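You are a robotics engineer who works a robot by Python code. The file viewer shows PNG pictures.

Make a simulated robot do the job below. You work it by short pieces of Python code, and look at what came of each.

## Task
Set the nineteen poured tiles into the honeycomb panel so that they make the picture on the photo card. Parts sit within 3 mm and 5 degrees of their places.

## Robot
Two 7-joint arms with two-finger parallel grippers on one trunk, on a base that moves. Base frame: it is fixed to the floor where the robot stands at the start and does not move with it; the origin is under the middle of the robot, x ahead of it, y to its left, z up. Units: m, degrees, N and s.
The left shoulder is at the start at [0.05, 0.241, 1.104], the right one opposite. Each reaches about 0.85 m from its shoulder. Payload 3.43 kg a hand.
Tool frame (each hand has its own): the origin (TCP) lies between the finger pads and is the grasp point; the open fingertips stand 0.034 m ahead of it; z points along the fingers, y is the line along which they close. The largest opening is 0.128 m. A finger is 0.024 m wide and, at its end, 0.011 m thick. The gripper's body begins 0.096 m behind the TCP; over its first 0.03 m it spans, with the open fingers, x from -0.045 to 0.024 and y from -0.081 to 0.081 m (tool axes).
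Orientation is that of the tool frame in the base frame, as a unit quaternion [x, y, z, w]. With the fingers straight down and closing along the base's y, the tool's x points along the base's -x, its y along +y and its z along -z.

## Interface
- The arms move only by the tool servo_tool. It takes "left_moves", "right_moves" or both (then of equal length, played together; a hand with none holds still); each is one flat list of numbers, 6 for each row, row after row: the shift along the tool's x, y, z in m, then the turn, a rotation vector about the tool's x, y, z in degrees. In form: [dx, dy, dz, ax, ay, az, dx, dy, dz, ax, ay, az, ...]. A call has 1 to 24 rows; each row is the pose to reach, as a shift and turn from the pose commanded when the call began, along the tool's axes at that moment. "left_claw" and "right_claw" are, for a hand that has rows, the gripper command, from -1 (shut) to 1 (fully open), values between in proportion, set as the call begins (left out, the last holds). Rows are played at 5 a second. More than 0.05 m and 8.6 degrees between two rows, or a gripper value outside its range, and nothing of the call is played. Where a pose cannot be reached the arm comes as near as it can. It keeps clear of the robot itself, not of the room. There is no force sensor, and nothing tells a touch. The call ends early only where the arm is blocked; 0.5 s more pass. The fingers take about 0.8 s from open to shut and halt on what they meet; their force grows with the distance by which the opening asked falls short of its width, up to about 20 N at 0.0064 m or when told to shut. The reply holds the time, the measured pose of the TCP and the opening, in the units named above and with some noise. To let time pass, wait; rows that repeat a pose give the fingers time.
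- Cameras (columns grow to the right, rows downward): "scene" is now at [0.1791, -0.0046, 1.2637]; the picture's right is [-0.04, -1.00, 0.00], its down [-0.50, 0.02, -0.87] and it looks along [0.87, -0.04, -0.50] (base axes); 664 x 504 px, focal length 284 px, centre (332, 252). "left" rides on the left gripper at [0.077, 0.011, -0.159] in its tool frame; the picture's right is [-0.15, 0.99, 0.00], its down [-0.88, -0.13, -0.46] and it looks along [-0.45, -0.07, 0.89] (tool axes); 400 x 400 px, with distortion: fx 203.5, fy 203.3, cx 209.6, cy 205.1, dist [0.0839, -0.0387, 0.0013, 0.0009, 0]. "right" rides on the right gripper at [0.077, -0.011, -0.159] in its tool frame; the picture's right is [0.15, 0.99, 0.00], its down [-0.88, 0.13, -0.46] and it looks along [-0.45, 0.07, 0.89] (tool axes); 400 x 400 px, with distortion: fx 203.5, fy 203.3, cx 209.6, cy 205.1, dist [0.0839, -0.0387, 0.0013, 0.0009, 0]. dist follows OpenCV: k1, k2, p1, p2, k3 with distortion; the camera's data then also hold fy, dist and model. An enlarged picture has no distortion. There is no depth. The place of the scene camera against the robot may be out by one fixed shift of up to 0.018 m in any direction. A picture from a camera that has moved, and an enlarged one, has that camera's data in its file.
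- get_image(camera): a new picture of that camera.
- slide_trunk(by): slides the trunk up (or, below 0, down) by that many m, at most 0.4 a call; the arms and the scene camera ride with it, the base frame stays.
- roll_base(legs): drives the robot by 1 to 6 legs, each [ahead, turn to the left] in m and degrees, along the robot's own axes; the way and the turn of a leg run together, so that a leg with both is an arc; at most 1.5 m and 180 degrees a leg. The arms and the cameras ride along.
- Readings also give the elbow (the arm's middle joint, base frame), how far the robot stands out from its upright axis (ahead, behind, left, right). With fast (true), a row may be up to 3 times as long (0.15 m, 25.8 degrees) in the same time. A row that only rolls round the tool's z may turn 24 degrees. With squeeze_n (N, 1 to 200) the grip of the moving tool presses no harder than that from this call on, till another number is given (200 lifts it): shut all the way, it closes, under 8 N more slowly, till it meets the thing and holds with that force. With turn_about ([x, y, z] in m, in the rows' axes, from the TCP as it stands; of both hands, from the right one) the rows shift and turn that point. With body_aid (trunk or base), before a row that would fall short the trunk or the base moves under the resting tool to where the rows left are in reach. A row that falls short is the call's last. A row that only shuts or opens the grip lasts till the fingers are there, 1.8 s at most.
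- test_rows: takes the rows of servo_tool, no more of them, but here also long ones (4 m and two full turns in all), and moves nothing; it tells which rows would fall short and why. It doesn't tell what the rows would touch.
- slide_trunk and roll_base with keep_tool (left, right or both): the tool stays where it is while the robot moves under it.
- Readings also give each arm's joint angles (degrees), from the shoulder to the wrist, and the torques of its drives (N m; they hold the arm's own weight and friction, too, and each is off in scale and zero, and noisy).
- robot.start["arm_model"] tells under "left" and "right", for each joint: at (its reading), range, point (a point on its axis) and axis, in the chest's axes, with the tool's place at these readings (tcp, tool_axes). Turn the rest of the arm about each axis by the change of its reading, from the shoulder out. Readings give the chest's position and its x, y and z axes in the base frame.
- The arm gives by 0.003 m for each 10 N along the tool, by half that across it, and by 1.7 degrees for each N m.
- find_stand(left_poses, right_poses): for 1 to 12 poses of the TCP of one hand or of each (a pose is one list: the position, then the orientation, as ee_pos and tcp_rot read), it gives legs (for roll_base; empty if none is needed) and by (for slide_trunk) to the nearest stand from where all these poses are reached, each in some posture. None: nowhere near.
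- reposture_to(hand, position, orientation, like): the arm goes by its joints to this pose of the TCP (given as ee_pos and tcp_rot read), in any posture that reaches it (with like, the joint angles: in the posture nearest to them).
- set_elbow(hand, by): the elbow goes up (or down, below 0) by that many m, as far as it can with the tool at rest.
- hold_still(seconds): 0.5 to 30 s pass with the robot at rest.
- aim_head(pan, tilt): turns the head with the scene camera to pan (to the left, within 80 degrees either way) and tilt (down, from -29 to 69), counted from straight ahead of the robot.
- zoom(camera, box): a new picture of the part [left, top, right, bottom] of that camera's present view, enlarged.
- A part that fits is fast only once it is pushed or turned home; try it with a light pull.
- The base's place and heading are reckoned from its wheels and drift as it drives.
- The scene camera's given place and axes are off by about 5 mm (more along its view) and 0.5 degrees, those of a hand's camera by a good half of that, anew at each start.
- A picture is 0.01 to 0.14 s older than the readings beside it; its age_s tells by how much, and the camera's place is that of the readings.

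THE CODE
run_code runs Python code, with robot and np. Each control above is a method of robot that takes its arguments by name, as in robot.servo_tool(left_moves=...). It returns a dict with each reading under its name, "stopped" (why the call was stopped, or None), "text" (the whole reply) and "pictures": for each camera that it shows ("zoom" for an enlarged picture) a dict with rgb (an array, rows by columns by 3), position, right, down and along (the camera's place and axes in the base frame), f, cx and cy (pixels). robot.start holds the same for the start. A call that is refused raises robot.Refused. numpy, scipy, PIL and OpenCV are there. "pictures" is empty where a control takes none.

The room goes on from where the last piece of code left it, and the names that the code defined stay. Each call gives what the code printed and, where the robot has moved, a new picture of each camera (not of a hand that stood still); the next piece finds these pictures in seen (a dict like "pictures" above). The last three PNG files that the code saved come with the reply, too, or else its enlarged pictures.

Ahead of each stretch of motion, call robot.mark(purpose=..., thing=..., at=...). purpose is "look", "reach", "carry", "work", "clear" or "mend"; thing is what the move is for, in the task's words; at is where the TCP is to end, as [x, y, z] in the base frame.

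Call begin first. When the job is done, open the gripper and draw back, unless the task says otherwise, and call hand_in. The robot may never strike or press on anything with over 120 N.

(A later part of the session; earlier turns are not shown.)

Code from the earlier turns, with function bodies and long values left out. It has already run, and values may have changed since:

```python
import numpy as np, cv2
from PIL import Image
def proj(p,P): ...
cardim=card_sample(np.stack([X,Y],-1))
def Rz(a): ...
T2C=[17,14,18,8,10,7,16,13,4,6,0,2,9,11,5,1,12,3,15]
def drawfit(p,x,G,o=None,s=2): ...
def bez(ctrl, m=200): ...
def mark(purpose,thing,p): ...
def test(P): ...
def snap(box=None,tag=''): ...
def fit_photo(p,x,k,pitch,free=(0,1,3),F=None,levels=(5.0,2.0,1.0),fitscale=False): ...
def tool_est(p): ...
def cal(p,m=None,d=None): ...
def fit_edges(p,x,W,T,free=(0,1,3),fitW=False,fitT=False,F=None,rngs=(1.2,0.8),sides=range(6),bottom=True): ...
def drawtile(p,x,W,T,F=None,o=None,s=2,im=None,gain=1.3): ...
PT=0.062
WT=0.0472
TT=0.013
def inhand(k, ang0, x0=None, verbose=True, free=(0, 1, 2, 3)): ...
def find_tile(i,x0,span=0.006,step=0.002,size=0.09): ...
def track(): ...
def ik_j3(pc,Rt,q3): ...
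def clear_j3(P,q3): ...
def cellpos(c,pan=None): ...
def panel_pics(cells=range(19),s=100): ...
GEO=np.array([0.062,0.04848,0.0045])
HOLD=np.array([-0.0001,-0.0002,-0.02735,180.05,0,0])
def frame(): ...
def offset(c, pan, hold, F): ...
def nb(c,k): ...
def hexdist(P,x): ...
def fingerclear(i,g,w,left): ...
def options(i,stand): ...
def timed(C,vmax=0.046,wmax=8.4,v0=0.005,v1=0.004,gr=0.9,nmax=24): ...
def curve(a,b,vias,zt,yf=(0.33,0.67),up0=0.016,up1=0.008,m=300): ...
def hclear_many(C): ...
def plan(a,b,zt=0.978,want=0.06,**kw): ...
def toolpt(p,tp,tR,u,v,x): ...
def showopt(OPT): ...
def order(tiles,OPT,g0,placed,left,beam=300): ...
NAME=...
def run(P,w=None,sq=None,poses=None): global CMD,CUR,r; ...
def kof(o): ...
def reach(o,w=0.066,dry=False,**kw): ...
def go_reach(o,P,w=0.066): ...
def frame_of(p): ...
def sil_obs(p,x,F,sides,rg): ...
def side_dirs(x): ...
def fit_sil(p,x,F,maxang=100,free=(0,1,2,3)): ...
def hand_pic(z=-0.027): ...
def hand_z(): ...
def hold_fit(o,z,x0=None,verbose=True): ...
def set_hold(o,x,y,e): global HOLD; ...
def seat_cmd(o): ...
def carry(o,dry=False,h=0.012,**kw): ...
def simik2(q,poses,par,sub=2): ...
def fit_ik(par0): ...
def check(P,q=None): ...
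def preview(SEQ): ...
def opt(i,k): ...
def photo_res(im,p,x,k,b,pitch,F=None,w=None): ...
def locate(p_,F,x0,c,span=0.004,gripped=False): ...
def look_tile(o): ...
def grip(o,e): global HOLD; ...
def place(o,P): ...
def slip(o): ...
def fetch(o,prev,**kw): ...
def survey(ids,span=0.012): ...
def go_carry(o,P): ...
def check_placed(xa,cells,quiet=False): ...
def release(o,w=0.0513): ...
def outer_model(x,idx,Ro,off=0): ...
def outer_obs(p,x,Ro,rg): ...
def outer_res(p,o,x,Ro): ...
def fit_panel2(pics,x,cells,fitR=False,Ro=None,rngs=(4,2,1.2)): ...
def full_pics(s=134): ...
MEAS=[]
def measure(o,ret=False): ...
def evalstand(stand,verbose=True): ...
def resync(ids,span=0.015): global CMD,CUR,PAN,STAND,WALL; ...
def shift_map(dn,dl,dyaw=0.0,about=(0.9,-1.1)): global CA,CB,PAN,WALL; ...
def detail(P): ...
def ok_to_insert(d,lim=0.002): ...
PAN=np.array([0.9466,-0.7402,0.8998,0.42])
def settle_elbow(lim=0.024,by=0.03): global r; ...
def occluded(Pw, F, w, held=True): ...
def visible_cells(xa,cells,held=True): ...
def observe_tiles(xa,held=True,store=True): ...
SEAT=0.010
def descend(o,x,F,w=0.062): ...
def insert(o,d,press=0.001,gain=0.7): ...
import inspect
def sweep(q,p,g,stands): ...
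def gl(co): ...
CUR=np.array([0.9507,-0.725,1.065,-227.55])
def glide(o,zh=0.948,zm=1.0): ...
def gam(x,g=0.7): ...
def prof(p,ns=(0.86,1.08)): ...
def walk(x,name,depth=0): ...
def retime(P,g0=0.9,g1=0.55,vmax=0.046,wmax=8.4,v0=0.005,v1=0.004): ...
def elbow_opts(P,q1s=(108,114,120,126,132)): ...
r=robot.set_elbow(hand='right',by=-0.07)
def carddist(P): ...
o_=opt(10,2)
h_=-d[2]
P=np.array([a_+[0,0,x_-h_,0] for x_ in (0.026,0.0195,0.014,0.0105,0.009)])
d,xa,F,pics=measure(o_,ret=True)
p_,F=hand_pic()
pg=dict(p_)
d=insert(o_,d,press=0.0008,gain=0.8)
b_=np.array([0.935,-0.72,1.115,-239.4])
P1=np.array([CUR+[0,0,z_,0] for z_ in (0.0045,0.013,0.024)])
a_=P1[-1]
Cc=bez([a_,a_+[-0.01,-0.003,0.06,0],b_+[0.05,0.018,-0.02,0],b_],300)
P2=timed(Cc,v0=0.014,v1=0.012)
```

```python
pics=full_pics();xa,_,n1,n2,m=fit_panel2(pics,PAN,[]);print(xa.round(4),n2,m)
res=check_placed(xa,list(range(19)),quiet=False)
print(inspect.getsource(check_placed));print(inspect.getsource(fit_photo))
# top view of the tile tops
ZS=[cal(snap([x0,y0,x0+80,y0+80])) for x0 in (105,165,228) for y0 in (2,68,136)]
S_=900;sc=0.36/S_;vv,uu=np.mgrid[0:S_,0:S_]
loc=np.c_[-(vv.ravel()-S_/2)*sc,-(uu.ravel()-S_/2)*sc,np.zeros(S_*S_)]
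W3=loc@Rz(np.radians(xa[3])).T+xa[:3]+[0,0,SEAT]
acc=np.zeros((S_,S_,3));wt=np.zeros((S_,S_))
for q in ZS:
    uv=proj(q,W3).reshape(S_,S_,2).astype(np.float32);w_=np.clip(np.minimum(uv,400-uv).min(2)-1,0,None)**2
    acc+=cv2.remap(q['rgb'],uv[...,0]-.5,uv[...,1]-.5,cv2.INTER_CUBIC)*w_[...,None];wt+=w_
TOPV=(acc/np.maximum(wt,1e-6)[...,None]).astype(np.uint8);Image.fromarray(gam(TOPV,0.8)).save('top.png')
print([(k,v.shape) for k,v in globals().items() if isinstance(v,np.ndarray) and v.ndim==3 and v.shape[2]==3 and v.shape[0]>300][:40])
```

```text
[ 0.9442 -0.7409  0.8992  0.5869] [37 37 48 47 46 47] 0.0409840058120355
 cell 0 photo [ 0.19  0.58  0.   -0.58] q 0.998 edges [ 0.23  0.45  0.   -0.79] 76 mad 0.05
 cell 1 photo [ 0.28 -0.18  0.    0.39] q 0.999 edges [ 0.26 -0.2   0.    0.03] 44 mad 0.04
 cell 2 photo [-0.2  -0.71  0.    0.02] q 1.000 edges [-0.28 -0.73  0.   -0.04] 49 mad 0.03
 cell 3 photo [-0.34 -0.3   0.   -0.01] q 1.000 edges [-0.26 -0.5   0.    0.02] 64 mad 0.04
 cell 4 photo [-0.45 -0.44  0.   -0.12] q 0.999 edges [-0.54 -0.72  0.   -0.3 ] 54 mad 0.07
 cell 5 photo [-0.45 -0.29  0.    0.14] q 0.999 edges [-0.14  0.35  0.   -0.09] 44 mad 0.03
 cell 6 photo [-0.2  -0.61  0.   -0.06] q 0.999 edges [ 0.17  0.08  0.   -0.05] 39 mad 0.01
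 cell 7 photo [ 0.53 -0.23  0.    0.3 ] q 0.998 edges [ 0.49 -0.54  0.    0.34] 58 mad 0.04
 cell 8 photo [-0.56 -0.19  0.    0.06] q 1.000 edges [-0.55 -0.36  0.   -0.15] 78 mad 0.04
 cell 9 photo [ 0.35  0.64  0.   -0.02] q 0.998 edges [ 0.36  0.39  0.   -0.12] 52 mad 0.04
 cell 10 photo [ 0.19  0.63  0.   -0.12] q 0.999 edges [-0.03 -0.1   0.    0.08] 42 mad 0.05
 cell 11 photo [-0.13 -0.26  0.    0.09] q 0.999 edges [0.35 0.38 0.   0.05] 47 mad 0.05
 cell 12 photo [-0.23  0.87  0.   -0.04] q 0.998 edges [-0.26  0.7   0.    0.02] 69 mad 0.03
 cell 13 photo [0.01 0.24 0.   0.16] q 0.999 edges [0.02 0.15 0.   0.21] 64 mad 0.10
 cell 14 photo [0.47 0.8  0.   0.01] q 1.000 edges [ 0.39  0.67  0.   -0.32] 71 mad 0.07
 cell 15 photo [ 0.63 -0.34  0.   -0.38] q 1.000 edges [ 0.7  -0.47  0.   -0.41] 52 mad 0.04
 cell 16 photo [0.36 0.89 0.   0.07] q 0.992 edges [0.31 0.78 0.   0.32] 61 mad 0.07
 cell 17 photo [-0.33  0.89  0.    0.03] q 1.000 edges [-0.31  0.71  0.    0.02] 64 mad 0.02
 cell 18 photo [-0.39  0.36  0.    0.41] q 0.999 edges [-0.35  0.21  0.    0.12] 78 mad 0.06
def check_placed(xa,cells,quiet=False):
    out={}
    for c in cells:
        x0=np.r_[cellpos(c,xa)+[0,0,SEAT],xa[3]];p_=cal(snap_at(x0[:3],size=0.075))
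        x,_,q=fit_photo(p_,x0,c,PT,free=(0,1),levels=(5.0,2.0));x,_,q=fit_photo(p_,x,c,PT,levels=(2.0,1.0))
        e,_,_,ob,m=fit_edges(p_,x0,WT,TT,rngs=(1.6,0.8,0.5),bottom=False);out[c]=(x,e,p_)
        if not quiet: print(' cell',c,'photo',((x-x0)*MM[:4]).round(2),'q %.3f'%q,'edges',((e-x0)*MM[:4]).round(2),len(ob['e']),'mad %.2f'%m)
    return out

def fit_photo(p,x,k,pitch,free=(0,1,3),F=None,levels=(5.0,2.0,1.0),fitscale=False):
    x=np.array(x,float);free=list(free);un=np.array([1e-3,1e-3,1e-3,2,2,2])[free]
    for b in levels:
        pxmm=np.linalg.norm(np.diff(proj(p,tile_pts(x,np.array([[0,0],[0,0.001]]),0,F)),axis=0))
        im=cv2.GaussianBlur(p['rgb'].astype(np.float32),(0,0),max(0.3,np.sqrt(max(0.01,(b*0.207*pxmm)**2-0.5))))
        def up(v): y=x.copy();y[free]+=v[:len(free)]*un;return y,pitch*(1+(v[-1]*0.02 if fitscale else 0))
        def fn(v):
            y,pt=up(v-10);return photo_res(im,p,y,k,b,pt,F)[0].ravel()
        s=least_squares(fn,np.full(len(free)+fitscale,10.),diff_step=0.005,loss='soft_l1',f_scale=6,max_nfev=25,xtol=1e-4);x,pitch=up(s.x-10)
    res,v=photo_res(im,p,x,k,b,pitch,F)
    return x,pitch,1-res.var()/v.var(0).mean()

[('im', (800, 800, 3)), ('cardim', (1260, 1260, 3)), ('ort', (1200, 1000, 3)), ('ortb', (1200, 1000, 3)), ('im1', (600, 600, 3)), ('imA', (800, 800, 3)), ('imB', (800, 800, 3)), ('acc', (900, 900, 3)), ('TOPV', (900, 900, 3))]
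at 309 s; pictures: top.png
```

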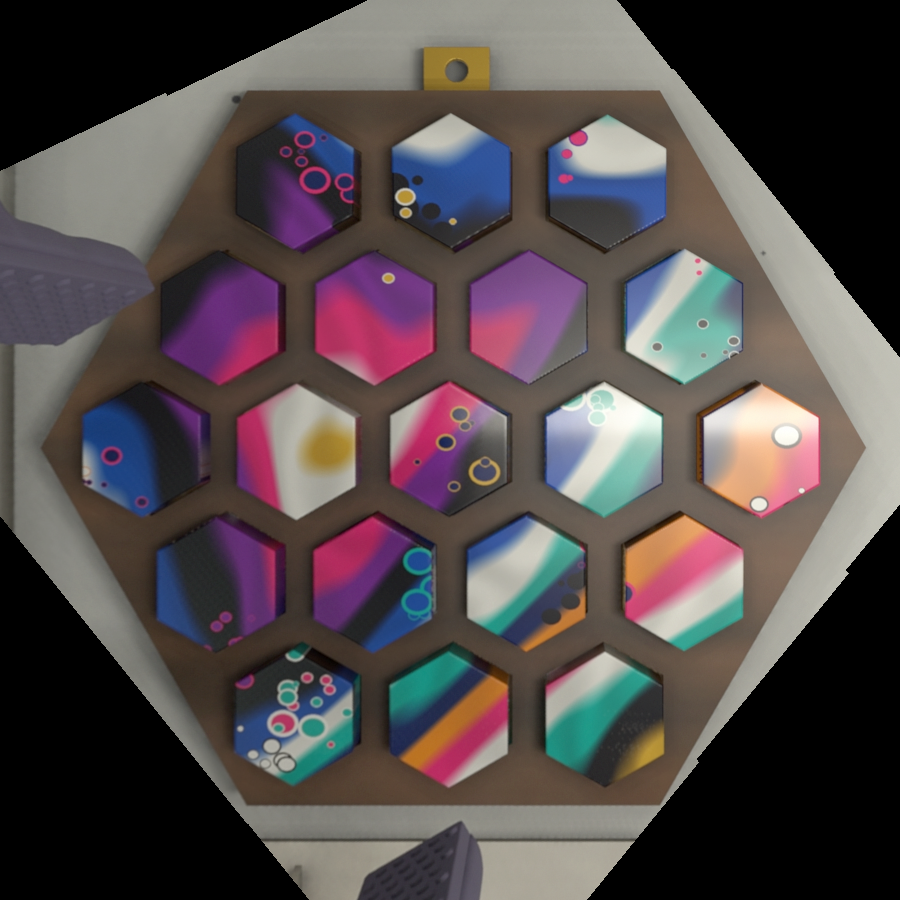

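```python
Image.fromarray(np.hstack([cv2.resize(gam(cardim.astype(np.uint8),0.8),(800,800),interpolation=cv2.INTER_AREA),cv2.resize(gam(TOPV,0.8),(800,800),interpolation=cv2.INTER_AREA)])).save('cmp.png')
# height and tilt of each tile top from its photo fit
for c in range(19):
    x,e,p_=res[c]
    y,_,q=fit_photo(p_,np.r_[x,0,0] if len(x)==4 else x,c,PT,free=(0,1,2,3),levels=(1.0,))
    print(c,'top over panel %.1f mm'%((y[2]-xa[2])*1e3),'q %.3f'%q,end=' | ')
z_=robot.zoom(camera='scene',box=[300,180,664,456])['pictures']['zoom'];Image.fromarray(z_['rgb']).save('card.png')
print(r['right_grip_width'],r['left_grip_width'])
```

```text
0 top over panel 9.3 mm q 0.998 | 1 top over panel 10.0 mm q 0.999 | 2 top over panel 8.7 mm q 1.000 | 3 top over panel 10.0 mm q 1.000 | 4 top over panel 10.0 mm q 0.999 | 5 top over panel 9.9 mm q 0.999 | 6 top over panel 11.3 mm q 0.999 | 7 top over panel 10.0 mm q 0.998 | 8 top over panel 10.0 mm q 1.000 | 9 top over panel 9.0 mm q 0.998 | 10 top over panel 9.2 mm q 0.999 | 11 top over panel 9.7 mm q 0.999 | 12 top over panel 10.9 mm q 0.998 | 13 top over panel 10.5 mm q 0.999 | 14 top over panel 10.4 mm q 1.000 | 15 top over panel 10.5 mm q 1.000 | 16 top over panel 9.5 mm q 0.992 | 17 top over panel 10.0 mm q 1.000 | 18 top over panel 10.0 mm q 0.999 | 0.128 0.128
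at 309 s; pictures: cmp.png, card.png
```

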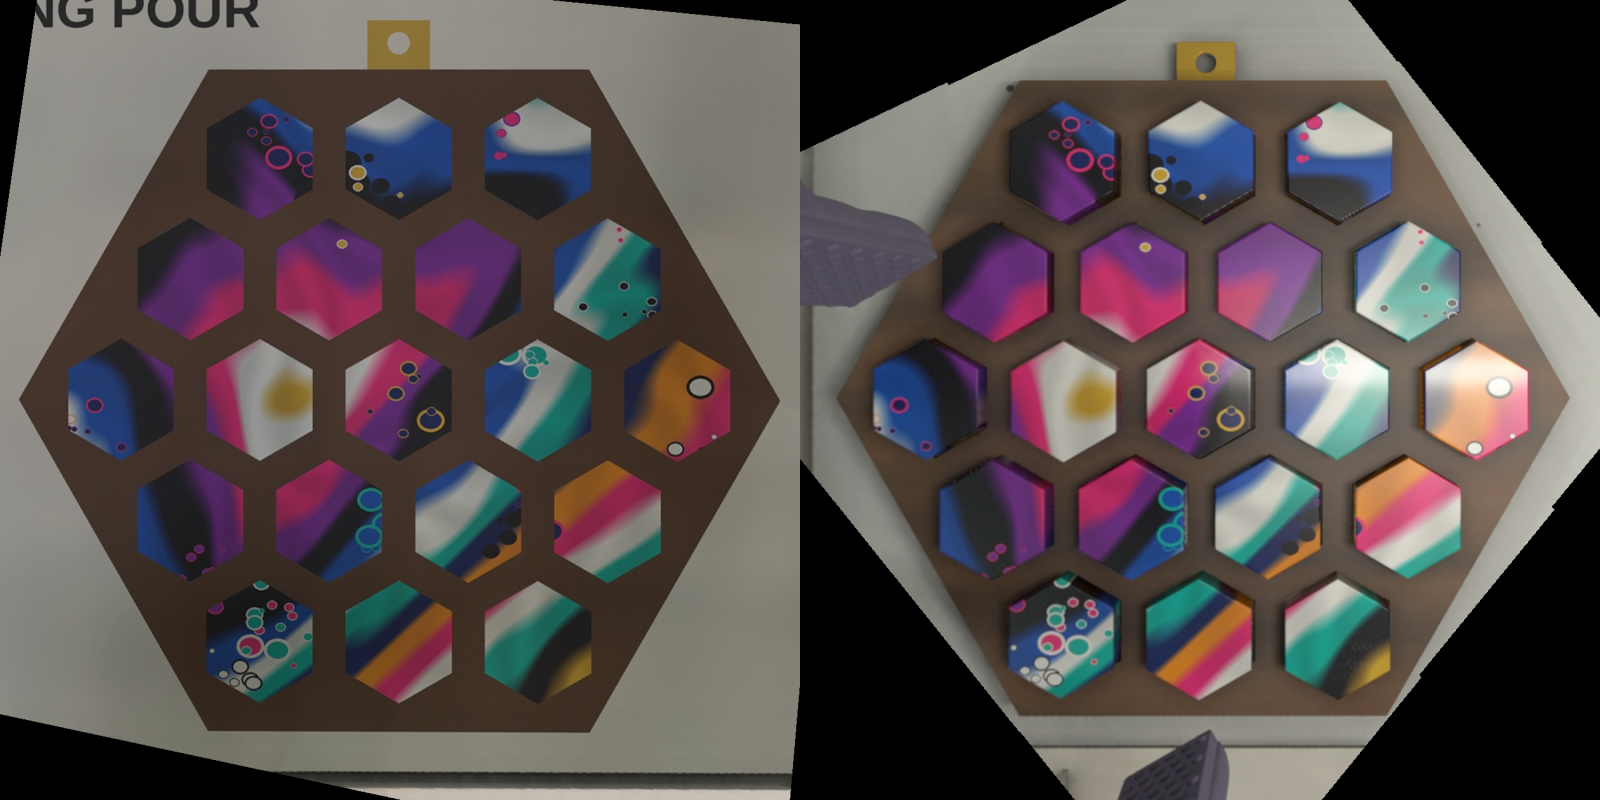

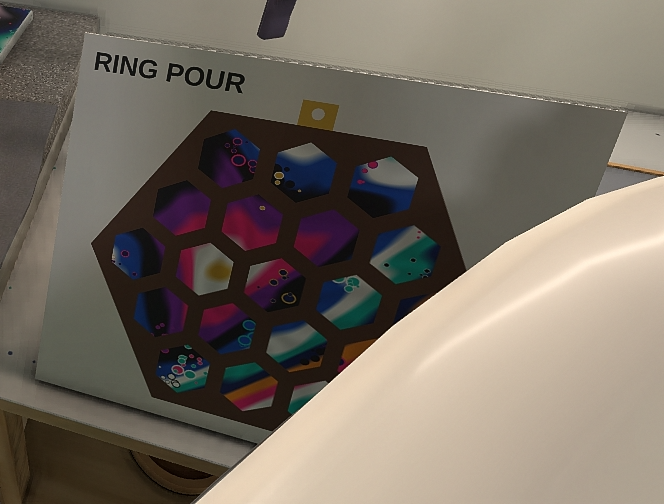

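Request:
hand_in()

```text
Handed in.
```

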